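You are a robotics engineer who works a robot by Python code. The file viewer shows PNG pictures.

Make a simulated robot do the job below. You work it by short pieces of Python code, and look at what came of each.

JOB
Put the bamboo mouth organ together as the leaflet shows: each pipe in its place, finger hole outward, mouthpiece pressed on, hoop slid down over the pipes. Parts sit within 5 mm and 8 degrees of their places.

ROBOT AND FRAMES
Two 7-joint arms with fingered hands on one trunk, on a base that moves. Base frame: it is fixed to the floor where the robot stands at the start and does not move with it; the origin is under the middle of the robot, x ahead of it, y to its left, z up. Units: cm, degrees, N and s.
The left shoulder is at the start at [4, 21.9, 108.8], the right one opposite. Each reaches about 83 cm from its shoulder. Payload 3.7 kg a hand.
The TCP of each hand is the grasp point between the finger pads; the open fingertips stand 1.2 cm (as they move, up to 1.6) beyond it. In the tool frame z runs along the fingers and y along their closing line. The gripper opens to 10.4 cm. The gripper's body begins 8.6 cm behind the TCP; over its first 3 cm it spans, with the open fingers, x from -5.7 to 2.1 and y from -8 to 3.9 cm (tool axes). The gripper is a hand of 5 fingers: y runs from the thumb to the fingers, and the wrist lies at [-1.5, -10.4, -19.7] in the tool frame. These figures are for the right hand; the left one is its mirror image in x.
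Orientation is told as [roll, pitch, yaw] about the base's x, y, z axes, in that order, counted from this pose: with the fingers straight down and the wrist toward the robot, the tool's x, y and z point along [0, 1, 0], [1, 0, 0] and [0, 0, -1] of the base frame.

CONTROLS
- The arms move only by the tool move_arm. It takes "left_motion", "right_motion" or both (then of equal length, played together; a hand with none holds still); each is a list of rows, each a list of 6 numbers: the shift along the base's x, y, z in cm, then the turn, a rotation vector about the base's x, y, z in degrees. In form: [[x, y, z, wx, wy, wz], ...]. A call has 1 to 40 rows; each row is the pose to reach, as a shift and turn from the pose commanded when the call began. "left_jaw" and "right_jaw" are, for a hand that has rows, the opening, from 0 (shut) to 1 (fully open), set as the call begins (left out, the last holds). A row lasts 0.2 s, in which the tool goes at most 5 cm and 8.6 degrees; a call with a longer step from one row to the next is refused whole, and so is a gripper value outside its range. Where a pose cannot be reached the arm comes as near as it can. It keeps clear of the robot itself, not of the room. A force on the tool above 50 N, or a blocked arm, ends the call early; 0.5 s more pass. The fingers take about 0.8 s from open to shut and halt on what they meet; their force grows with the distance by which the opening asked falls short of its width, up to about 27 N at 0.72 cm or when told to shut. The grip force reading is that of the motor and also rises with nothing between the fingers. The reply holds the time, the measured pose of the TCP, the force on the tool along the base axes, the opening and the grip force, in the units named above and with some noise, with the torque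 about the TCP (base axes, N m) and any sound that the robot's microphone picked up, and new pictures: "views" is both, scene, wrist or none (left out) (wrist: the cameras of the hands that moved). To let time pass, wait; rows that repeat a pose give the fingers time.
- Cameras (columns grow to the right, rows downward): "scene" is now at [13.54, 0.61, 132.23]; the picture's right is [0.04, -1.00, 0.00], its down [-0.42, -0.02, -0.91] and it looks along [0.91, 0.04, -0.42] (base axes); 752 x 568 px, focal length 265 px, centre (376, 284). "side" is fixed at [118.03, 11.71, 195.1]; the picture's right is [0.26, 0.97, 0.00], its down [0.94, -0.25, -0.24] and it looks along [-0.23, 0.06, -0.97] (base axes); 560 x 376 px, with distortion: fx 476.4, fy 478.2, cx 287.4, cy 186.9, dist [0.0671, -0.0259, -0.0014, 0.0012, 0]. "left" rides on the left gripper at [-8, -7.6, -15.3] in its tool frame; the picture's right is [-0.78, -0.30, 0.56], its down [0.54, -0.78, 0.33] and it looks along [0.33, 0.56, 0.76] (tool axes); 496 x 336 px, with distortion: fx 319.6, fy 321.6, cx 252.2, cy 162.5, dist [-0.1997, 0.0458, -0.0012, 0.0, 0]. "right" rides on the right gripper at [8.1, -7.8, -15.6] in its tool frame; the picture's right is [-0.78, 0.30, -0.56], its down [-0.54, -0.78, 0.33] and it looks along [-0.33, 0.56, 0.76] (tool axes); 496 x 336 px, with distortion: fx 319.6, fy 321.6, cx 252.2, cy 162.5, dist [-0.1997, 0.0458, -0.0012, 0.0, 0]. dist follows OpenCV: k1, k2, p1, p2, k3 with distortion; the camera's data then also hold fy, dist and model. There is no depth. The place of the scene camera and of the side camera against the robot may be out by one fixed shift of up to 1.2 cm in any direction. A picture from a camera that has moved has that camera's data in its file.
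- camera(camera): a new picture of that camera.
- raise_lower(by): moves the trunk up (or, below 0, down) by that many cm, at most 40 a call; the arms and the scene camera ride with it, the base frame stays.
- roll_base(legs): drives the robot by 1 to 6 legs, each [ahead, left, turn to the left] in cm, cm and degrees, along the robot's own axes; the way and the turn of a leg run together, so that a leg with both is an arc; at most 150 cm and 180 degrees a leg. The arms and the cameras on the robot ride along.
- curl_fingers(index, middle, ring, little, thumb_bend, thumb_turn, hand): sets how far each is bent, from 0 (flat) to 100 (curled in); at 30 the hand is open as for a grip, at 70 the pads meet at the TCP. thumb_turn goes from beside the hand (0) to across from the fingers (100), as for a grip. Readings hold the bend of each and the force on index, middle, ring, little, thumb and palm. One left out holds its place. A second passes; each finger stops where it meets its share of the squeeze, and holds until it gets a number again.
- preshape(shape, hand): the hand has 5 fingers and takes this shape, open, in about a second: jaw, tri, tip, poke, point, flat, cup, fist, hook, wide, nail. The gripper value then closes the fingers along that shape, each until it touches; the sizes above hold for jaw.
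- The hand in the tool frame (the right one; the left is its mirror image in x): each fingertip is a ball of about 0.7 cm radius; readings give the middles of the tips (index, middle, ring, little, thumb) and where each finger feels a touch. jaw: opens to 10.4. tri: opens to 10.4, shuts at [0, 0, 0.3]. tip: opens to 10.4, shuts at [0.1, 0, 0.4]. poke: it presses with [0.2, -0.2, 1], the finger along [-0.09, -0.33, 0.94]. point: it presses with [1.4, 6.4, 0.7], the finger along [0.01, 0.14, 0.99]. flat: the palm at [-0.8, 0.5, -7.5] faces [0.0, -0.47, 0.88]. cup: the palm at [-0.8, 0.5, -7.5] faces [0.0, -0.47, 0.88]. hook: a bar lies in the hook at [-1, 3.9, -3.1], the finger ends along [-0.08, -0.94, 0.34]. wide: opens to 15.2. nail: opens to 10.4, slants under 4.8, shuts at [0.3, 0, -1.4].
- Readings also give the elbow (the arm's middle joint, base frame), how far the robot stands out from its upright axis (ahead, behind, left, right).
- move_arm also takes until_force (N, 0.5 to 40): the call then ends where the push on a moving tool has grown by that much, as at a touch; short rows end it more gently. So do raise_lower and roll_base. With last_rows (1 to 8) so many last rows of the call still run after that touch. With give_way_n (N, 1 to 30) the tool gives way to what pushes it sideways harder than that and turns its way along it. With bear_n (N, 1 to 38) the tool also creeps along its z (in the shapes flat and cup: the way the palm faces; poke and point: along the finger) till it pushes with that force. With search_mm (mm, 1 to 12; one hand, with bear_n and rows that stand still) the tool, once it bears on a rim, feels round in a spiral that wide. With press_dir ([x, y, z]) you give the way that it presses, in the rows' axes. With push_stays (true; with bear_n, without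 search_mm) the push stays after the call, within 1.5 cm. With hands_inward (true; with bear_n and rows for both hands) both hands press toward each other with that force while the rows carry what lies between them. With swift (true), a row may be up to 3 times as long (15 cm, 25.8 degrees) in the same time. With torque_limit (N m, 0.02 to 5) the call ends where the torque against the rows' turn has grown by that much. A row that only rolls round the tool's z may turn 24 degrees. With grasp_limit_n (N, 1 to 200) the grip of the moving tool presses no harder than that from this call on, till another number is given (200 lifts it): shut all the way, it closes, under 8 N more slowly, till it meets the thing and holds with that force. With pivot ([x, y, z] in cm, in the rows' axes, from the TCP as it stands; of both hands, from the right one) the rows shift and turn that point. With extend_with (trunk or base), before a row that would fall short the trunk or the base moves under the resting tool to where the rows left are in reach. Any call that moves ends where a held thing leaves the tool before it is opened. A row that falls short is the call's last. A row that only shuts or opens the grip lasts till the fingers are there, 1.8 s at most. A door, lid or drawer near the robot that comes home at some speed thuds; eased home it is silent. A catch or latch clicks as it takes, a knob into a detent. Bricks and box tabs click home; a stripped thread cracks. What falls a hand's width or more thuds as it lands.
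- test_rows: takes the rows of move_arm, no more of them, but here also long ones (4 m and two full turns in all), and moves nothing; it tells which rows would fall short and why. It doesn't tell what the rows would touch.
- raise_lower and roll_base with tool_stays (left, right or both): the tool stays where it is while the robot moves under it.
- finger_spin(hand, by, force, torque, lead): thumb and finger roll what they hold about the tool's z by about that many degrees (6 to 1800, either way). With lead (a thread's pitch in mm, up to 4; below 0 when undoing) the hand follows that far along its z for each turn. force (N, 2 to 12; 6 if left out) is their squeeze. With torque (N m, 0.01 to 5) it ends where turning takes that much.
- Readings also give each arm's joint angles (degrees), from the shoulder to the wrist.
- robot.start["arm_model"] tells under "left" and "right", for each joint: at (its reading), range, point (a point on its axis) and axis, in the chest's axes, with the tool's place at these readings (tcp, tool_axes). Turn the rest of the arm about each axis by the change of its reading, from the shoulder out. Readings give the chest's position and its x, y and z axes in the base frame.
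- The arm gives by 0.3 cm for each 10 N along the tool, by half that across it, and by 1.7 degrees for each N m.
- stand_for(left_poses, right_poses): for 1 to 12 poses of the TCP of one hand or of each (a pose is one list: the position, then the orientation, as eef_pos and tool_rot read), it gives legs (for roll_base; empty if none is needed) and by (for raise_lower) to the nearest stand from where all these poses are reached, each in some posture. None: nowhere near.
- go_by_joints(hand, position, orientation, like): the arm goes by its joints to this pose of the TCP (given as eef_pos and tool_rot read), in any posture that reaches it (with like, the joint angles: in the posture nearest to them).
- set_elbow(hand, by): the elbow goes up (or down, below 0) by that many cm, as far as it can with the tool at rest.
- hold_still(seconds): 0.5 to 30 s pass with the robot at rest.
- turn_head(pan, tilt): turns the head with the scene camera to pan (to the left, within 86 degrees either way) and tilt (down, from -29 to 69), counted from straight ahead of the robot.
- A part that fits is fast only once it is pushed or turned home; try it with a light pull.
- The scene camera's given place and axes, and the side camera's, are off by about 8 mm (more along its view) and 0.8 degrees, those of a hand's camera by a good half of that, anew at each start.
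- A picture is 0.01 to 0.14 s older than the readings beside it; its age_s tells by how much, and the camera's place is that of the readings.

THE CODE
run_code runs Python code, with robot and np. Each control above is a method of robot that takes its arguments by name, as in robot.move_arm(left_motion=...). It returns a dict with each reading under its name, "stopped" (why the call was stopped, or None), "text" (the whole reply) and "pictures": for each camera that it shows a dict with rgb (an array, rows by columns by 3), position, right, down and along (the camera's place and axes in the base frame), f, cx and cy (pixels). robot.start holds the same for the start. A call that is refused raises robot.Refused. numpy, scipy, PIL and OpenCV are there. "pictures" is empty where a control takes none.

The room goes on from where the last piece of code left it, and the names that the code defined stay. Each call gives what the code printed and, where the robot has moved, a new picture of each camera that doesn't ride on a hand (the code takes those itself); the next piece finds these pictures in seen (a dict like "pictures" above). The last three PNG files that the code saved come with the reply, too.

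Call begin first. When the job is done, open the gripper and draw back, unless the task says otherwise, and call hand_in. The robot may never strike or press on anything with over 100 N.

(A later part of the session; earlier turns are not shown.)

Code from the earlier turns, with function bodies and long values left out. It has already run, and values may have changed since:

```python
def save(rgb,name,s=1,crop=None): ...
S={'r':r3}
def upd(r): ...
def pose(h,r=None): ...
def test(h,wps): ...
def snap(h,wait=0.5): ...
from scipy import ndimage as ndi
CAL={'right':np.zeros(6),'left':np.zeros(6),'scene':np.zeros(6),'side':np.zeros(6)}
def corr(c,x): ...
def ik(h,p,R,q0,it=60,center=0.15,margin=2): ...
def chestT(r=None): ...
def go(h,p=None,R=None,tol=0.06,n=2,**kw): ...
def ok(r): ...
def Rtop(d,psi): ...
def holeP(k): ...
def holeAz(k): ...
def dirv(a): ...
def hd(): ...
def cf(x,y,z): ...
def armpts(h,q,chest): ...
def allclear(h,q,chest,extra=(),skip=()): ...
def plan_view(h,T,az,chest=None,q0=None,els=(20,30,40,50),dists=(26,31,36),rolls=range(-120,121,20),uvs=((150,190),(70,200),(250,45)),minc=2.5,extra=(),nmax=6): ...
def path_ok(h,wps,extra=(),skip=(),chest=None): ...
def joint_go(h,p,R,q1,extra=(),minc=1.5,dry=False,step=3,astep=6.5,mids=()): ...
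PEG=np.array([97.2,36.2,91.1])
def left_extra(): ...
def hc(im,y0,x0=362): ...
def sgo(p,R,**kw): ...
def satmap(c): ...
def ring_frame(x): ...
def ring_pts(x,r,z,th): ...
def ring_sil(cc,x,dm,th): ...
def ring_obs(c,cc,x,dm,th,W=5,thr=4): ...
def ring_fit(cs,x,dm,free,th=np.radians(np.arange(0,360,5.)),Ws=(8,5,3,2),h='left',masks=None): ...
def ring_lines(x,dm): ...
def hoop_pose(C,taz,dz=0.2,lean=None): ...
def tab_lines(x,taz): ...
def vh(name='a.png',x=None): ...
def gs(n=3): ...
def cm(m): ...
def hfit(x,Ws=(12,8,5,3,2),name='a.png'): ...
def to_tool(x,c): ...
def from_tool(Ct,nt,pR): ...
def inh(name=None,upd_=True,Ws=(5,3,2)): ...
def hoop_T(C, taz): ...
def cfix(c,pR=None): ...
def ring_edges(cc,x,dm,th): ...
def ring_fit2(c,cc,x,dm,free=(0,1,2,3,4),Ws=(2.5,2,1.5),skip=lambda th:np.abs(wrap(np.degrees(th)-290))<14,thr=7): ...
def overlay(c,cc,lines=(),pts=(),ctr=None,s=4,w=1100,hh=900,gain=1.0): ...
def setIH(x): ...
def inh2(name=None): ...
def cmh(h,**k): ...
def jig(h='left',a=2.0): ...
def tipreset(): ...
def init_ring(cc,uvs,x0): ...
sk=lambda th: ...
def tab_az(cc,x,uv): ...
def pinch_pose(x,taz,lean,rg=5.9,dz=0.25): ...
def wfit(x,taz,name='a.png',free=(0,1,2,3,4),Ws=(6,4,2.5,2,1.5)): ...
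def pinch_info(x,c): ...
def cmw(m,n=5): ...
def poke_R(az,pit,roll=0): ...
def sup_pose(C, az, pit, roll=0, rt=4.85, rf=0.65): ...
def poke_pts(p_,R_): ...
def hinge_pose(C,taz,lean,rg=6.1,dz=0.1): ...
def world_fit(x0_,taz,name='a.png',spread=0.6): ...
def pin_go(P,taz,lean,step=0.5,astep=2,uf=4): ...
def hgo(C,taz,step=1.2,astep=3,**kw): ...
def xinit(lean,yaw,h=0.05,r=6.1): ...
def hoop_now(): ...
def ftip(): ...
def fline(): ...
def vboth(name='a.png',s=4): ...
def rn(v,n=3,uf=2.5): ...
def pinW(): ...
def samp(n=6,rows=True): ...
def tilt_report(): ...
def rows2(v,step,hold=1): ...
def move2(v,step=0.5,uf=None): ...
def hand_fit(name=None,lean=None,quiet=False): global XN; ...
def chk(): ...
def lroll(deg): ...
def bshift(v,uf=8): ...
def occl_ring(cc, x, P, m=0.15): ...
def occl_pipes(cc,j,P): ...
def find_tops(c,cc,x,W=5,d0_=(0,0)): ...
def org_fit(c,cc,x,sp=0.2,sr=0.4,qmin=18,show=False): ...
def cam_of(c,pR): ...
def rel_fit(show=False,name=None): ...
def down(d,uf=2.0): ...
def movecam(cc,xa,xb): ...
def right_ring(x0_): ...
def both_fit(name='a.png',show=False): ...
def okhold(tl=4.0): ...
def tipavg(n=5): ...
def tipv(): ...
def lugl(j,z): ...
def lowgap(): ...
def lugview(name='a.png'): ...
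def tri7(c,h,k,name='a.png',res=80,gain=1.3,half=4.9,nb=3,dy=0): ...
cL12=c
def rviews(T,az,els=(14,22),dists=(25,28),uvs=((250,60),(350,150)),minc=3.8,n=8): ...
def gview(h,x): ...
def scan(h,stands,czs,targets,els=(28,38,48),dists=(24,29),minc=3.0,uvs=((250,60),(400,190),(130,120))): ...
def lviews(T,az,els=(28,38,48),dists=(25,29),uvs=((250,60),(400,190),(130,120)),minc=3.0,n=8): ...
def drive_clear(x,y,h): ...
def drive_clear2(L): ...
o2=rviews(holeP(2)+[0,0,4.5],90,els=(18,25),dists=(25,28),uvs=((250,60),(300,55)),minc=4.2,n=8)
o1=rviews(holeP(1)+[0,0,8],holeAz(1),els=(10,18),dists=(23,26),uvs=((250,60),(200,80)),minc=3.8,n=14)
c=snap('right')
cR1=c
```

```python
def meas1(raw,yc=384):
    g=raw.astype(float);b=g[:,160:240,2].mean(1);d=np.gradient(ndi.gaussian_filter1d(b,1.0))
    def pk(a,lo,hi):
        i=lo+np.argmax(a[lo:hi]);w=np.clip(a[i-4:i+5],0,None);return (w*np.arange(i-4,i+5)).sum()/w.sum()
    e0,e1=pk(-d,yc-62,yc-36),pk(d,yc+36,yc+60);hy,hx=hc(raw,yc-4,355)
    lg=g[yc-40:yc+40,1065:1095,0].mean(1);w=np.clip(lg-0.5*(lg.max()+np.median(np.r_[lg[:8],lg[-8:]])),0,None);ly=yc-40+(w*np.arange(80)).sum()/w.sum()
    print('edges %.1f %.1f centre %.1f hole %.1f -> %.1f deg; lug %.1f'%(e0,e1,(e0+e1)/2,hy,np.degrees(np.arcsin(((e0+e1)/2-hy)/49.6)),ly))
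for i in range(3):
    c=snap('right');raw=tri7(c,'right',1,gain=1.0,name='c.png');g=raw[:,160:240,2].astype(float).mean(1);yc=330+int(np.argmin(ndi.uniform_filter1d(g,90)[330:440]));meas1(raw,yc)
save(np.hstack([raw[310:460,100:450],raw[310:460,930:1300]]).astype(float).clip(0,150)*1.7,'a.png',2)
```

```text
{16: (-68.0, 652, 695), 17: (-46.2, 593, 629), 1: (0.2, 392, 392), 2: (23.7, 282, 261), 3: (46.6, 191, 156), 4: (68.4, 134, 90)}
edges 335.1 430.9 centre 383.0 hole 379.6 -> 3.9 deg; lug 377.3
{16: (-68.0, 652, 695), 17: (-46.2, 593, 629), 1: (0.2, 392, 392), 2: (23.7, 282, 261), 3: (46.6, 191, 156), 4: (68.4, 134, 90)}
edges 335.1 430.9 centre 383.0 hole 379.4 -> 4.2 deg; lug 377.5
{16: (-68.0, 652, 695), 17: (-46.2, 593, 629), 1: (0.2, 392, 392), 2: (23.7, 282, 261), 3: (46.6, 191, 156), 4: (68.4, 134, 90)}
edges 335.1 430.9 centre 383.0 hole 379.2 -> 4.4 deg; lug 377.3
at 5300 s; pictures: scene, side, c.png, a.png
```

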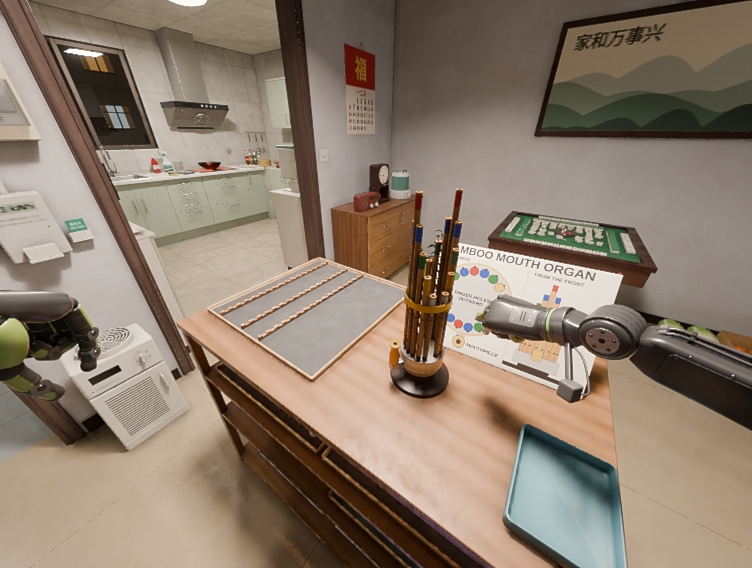

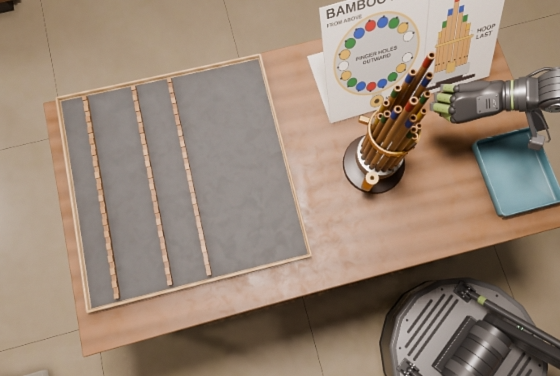

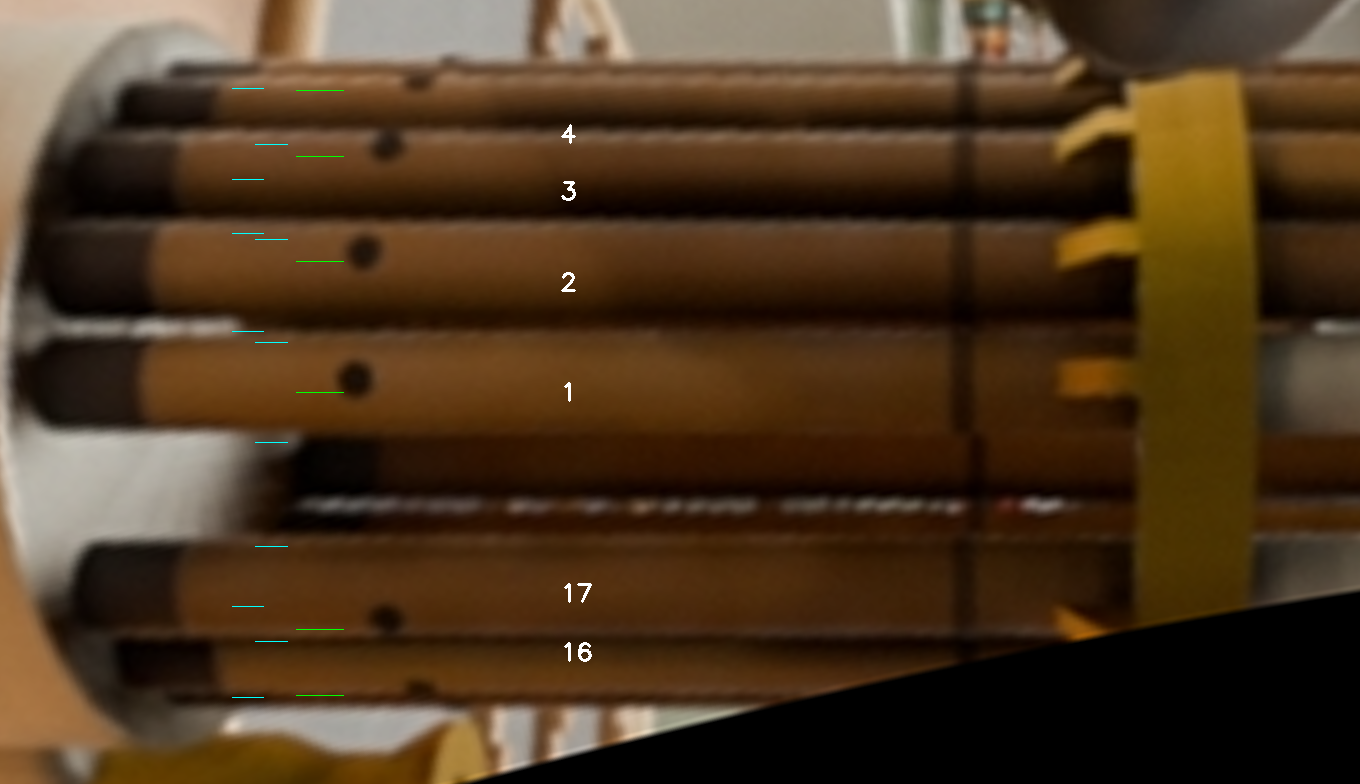

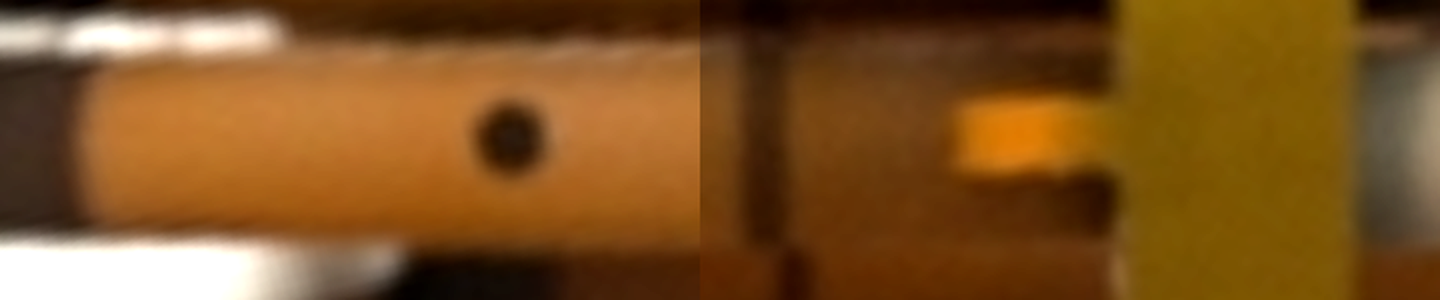

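```python
pr,Rr_=pose('right');wp=pr+7*dirv(65)+[0,0,6];print(np.round(path_ok('right',[(wp,Rr_)])[:3],1));t=test('right',[(wp,Rr_)])['text'];assert t.startswith('every'),t
ok(go('right',wp,Rr_,tol=0.8,n=0,until_force=8))
allv=[]
for az in (128,135):
    o_=plan_view('right',holeP(5)+[0,0,4.5],az,els=(28,34,40),dists=(26,29),rolls=range(140,221,15),uvs=((130,120),(90,150),(170,90)),nmax=4,minc=4.5,extra=left_extra(),q0=[76,51,-68,53,129,-91,72])
    for x in o_: x['az']=az;allv.append(x);print(az,x['el'],x['dist'],x['uv'],x['roll'],round(x['c'],1),round(x['mg']),x['q'].round(),x['p'].round(1))
print(pose('right')[0],S['r']['right_joint angles'])
```

```text
[ 6.1 32.7  0. ]
128 28 26 (90, 150) 170 6.0 19 [ 75.  44. -65.  47. 119. -96.  80.] [89.3 55.3 98. ]
128 28 26 (90, 150) 155 5.8 21 [ 74.  41. -62.  41. 116. -94.  61.] [87.8 55.6 96.1]
128 28 26 (130, 120) 170 5.6 18 [ 72.  43. -58.  47. 123. -97.  82.] [ 89.9  54.  100. ]
128 28 26 (130, 120) 185 6.1 18 [ 75.  44. -60.  50. 125. -97. 100.] [ 90.4  53.  102. ]
135 34 26 (130, 120) 170 6.2 9 [  82.   34.  -66.   29.  118. -106.   71.] [ 88.8  53.9 100.8]
135 34 26 (90, 150) 170 6.6 10 [  84.   34.  -71.   29.  114. -105.   69.] [87.9 55.2 99. ]
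135 28 26 (170, 90) 185 4.6 7 [  78.   33.  -55.   29.  124. -108.   91.] [ 89.2  51.7 104.1]
135 34 26 (130, 120) 185 5.8 9 [  83.   36.  -68.   35.  121. -106.   91.] [ 89.6  52.8 102.7]
[ 89.1   59.68 104.58] [80.7, 79.1, -73.2, 111.7, 94.1, -33.7, -45.4]
at 5304 s; pictures: scene, side
```

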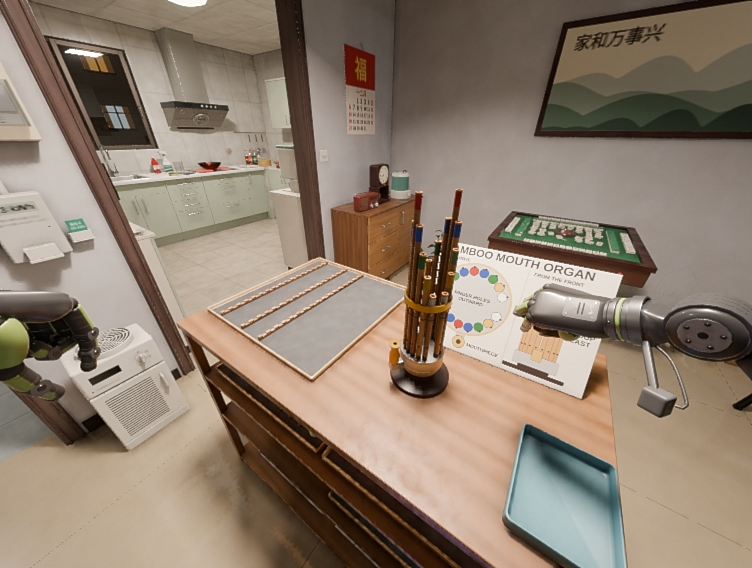

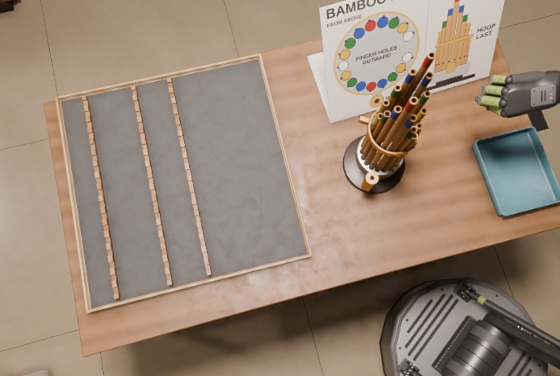

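```python
V5=allv[2];pre5=V5['p']+[7,10,8];o,A=chestT();q1,e,mg=ik('right',A.T@(pre5-o),A.T@V5['R'],V5['q']);print(pre5,q1.round(),e,mg)
q0=np.array(S['r']['right_joint angles']);qm=(q0+q1)/2;pm,Rm=armpts('right',qm,chestT())[2:];print(pm)
assert joint_go('right',pm,Rm,qm,left_extra(),minc=6)
assert joint_go('right',pre5,V5['R'],q1,left_extra(),minc=6)
c_=path_ok('right',[(V5['p'],V5['R'])],left_extra());print(np.round(c_[:3],1));assert c_[0]>4.5
gview('right',V5)
c=snap('right');cR5=c;raw=tri7(c,'right',4,gain=1.4);save(c['rgb'],'b.png',2.5)
```

```text
[ 96.94  64.01 108.04] [ 65.  67. -48.  80. 133. -96.  96.] 5.023921080949135e-06 18.66393548845518
[ 94.65  61.95 103.25]
joint path clearance 11.0 every row is in reach
joint path clearance 13.2 every row is in reach
[ 5.6 21.8  0. ]
None [82.3, 47.0, -83.9, 48.9, 141.0, -89.8, 76.9] [102.17, 86.52, 111.89] {'pipes': 7.3, 'chest': 6.0, 'leaflet': 6.8, 'table': 11.1}
{1: (-67.5, 653, 697), 2: (-45.7, 594, 629), 3: (-22.8, 503, 522), 4: (0.7, 392, 391), 5: (24.1, 282, 261), 6: (46.9, 192, 156), 7: (68.7, 135, 92)}
at 5320 s; pictures: scene, side, a.png, b.png
```

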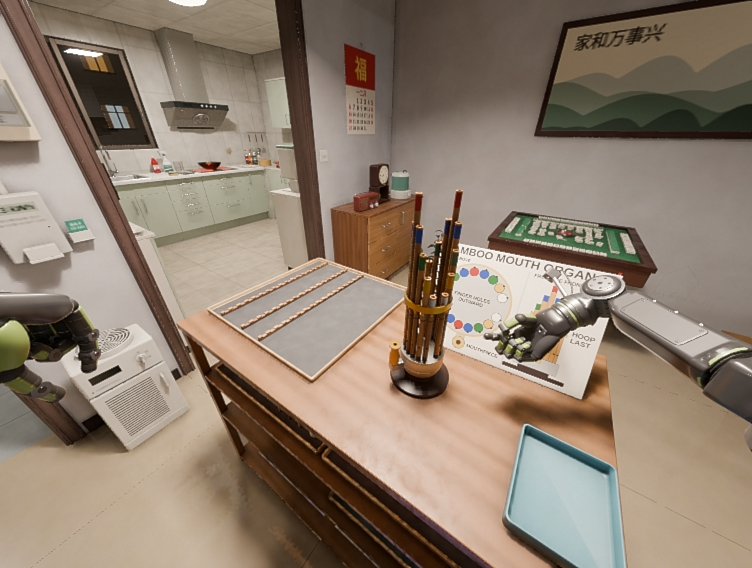

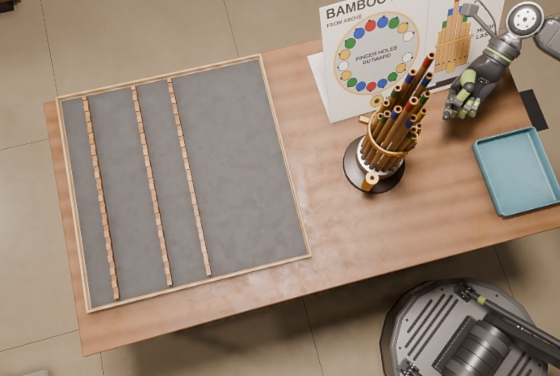

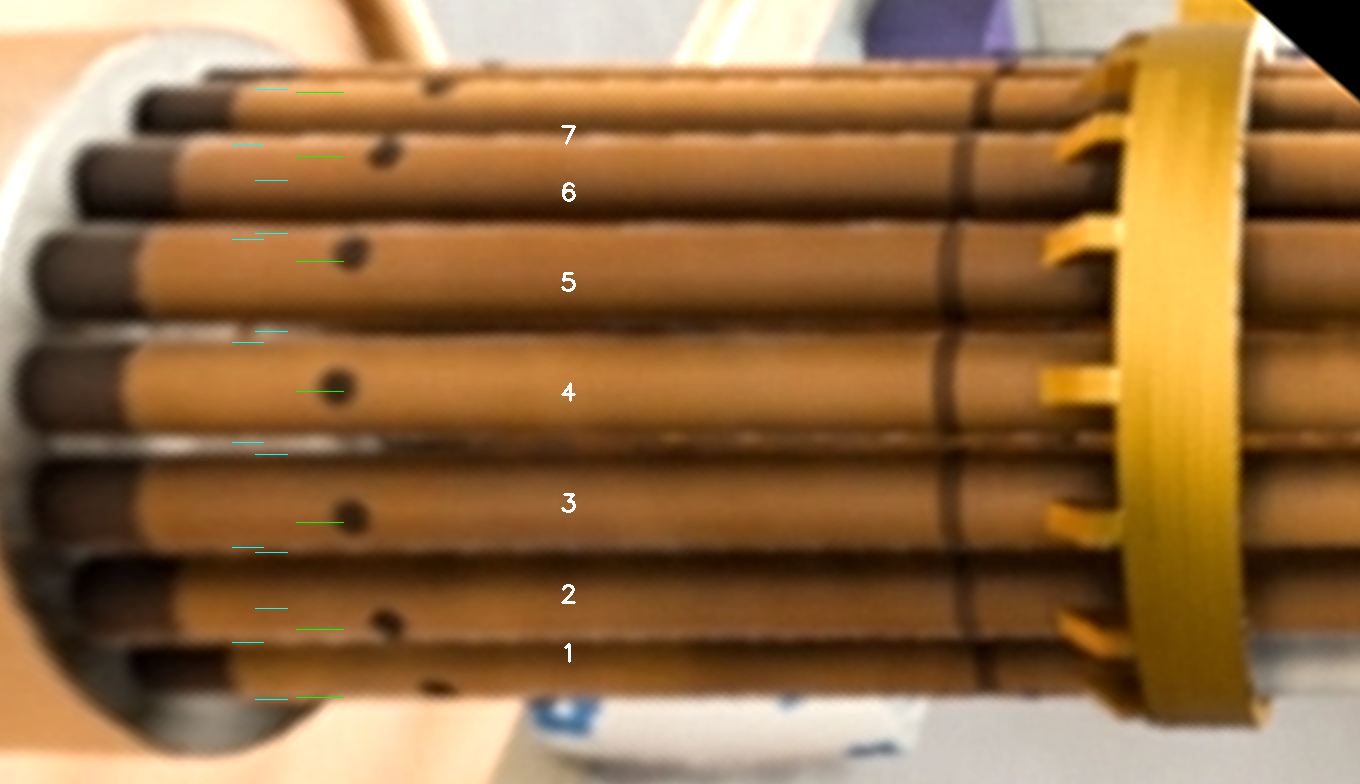

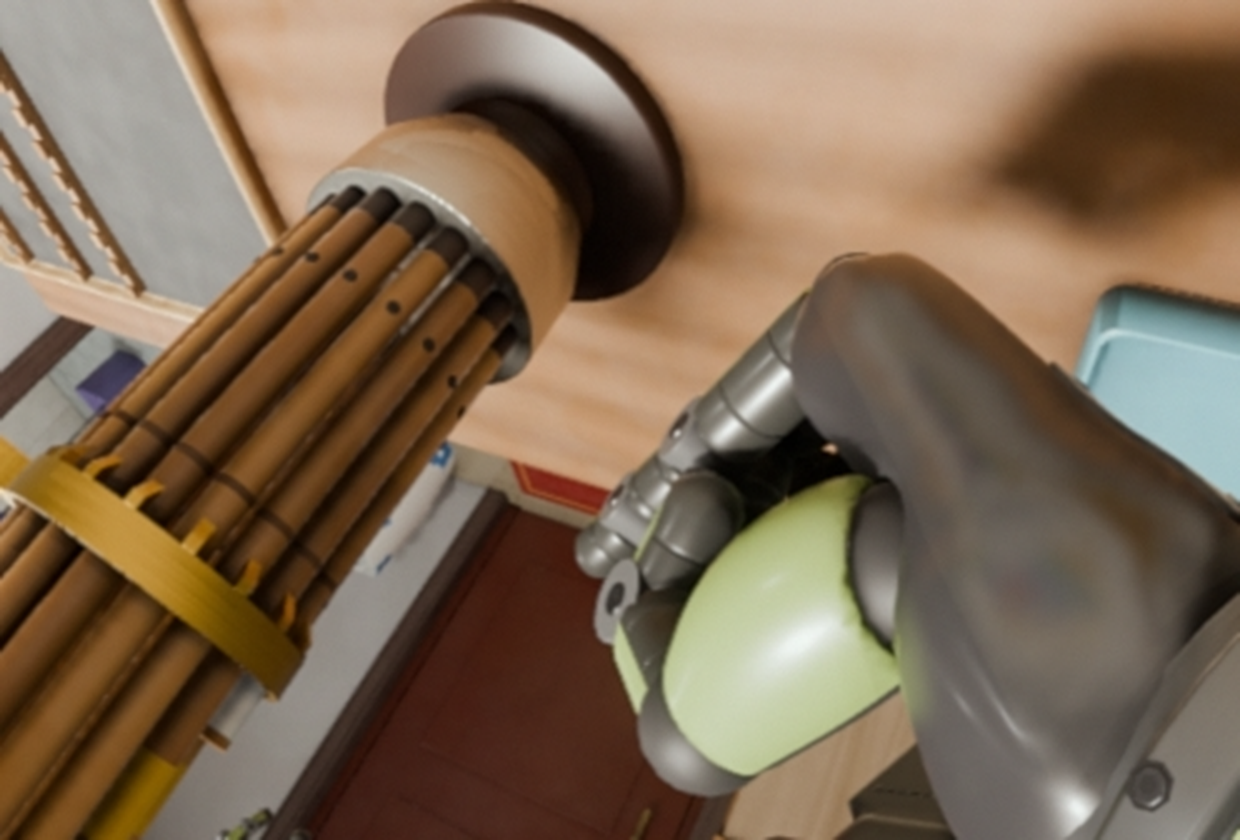

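```python
c_=path_ok('right',[(pre5,V5['R'])],left_extra());assert c_[0]>4.5 and test('right',[(pre5,V5['R'])])['text'].startswith('every')
ok(go('right',pre5,V5['R'],tol=0.8,n=0,step=2,until_force=8))
o,A=chestT();tg=cf(34,-38,112);Rt=Rtop([0,0,1],hd()+10);q1,e,mg=ik('right',A.T@(tg-o),A.T@Rt,[100,80,-65,115,100,-88,15])
assert joint_go('right',tg,Rt,q1,left_extra(),minc=6)
for h in ('left','right'):
    upd(robot.preshape(shape='jaw',hand=h));r=upd(robot.move_arm(**{h+'_motion':[[0,0,0,0,0,0]]*4,h+'_jaw':1.0}))
    print(h,r[h+'_eef_pos'],r[h+'_opening'],{k:round(float(v),1) for k,v in allclear(h,np.array(r[h+'_joint angles']),chestT()).items()})
upd(robot.hold_still(seconds=3))
s0=robot.start['pictures']['side']['rgb'];s1=robot.camera(camera='side')['pictures']['side']['rgb']
save(np.vstack([s0,s1]),'a.png',1.7)
th=np.radians(np.arange(0,361,15.));circ=lambda z,r_:np.stack([PEG[0]+r_*np.cos(th),PEG[1]+r_*np.sin(th),z+0*th],1)
print(PEG)
ims=[overlay(c,corr(c,CAL[h]),[circ(94.5,1.25)],[],ctr=np.array([PEG[0],PEG[1],91.5]),s=5,w=700,hh=600) for c,h in ((cL12,'left'),(cR1,'right'))]
save(np.hstack(ims),'b.png')
```

```text
joint path clearance 18.8 every row is in reach
left [140.0, 17.77, 111.68] 9.68 {'pipes': 44.6, 'chest': 46.5, 'leaflet': 68.4, 'table': 31.7}
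right [99.98, 77.67, 111.99] 10.24 {'pipes': 29.5, 'chest': 32.5, 'leaflet': 31.5, 'table': 26.3}
[97.2 36.2 91.1]
at 5340 s; pictures: scene, side, a.png, b.png
```

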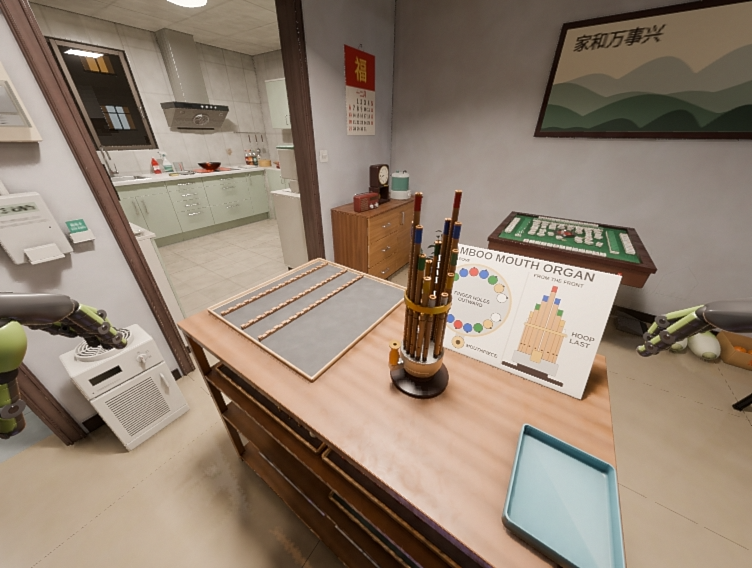

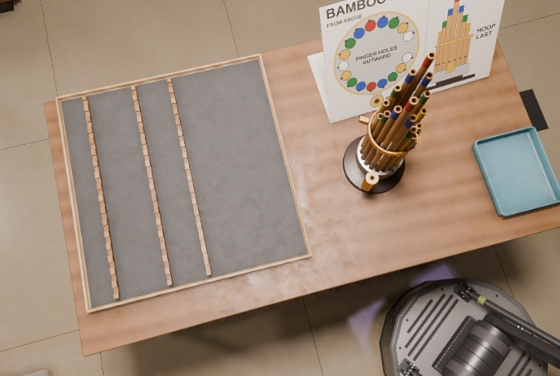

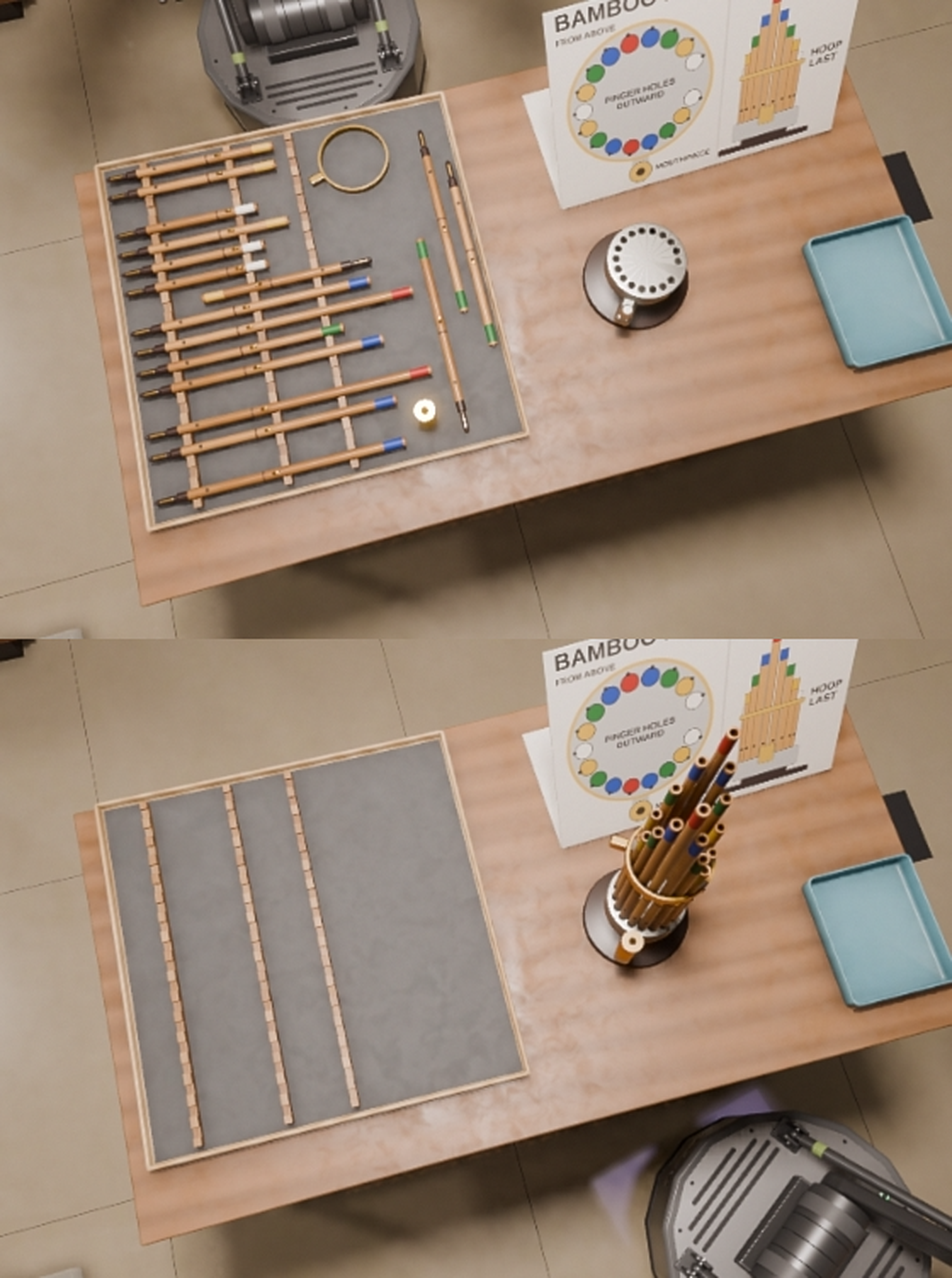

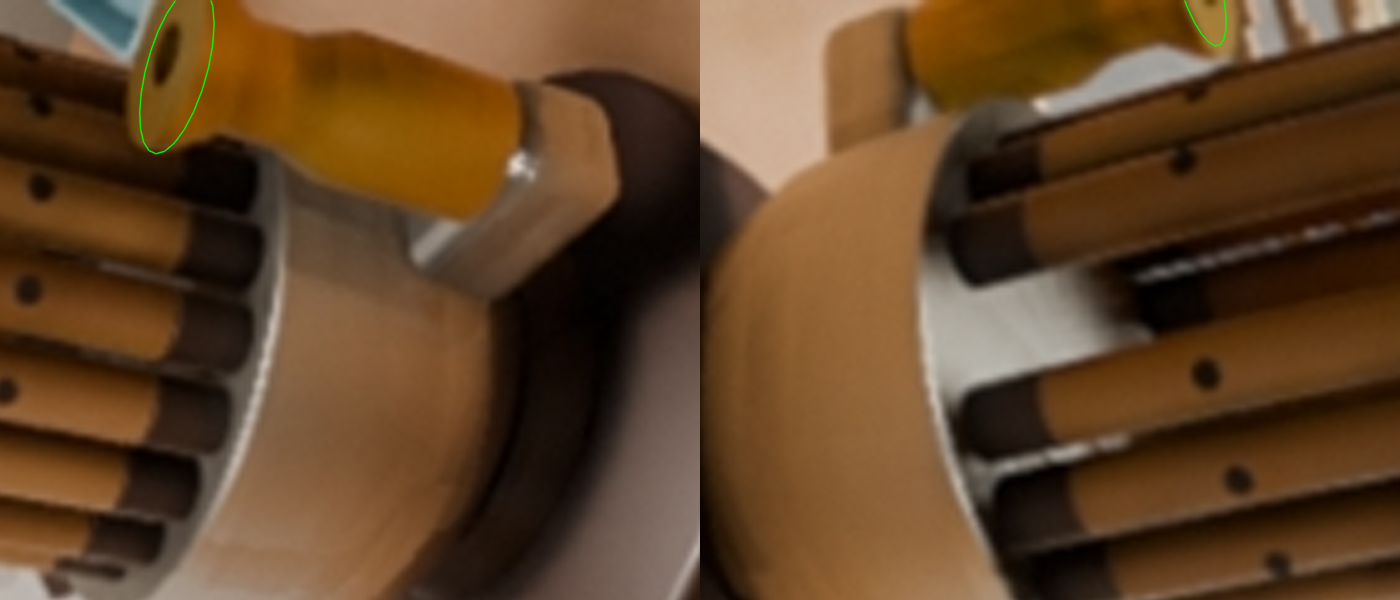

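```python
r=robot.turn_head(pan=25,tilt=69);a=r['pictures']['scene']['rgb']
upd(robot.hold_still(seconds=2))
s1=robot.camera(camera='side')['pictures']['side']['rgb']
save(a,'a.png',1.5);save(s1[200:376,280:560],'b.png',4)
r=robot.turn_head(pan=-10,tilt=28)
```

```text
at 5350 s; pictures: scene, side, a.png, b.png
```

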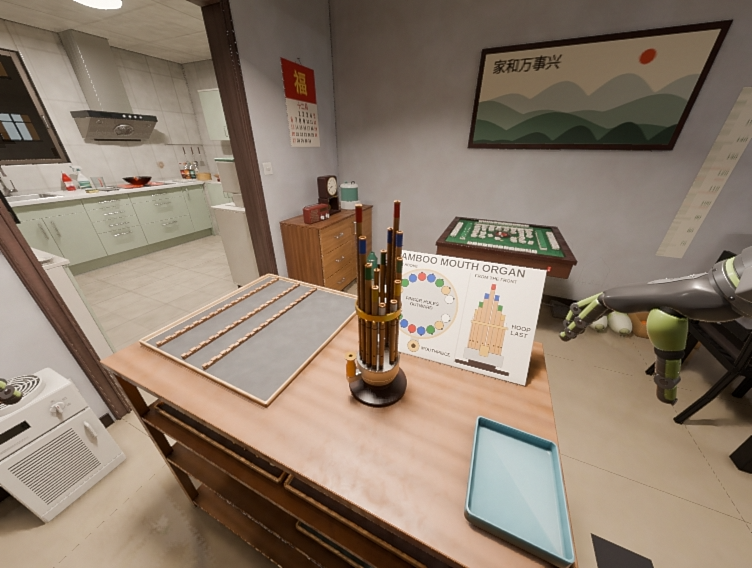

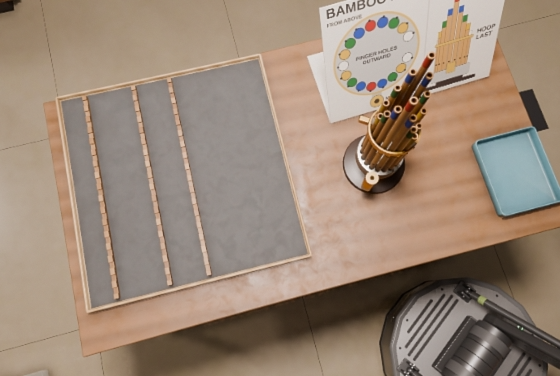

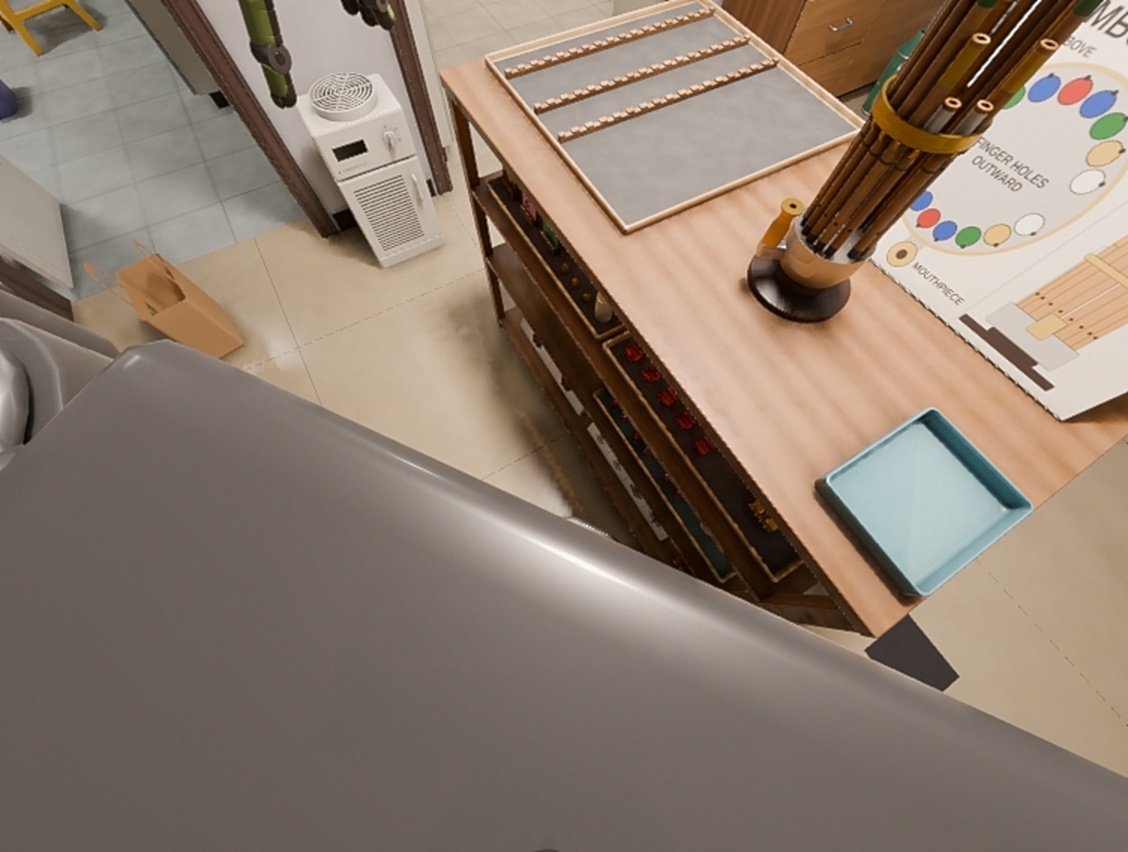

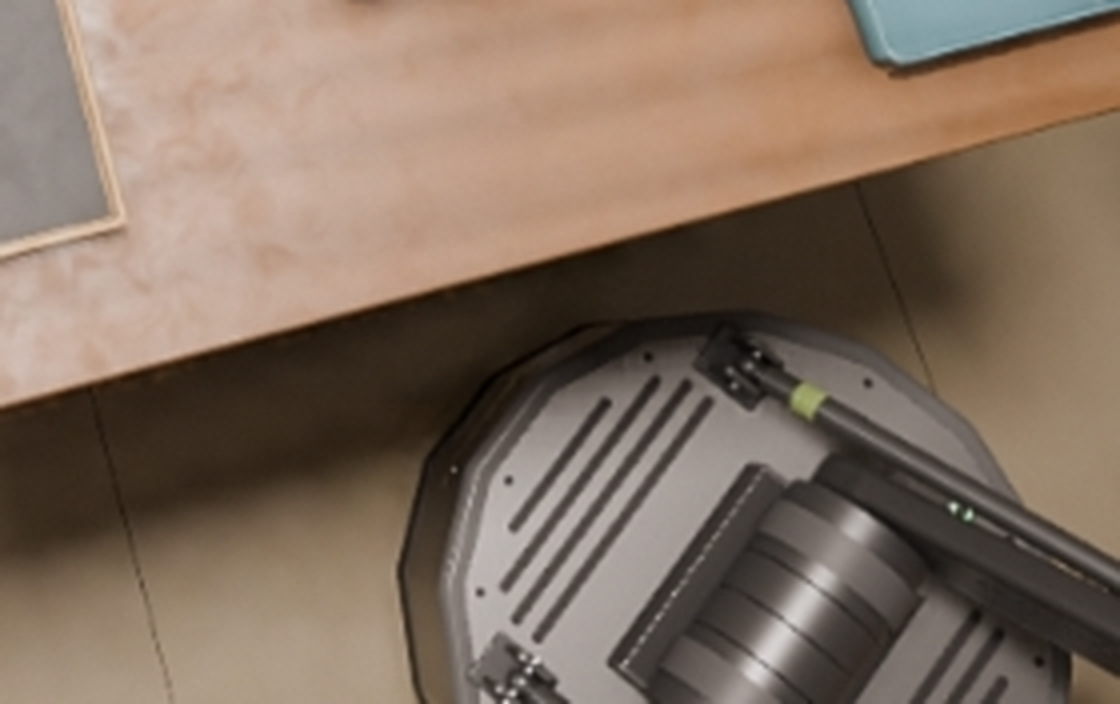

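Request:
hand_in()

```text
Handed in.
```

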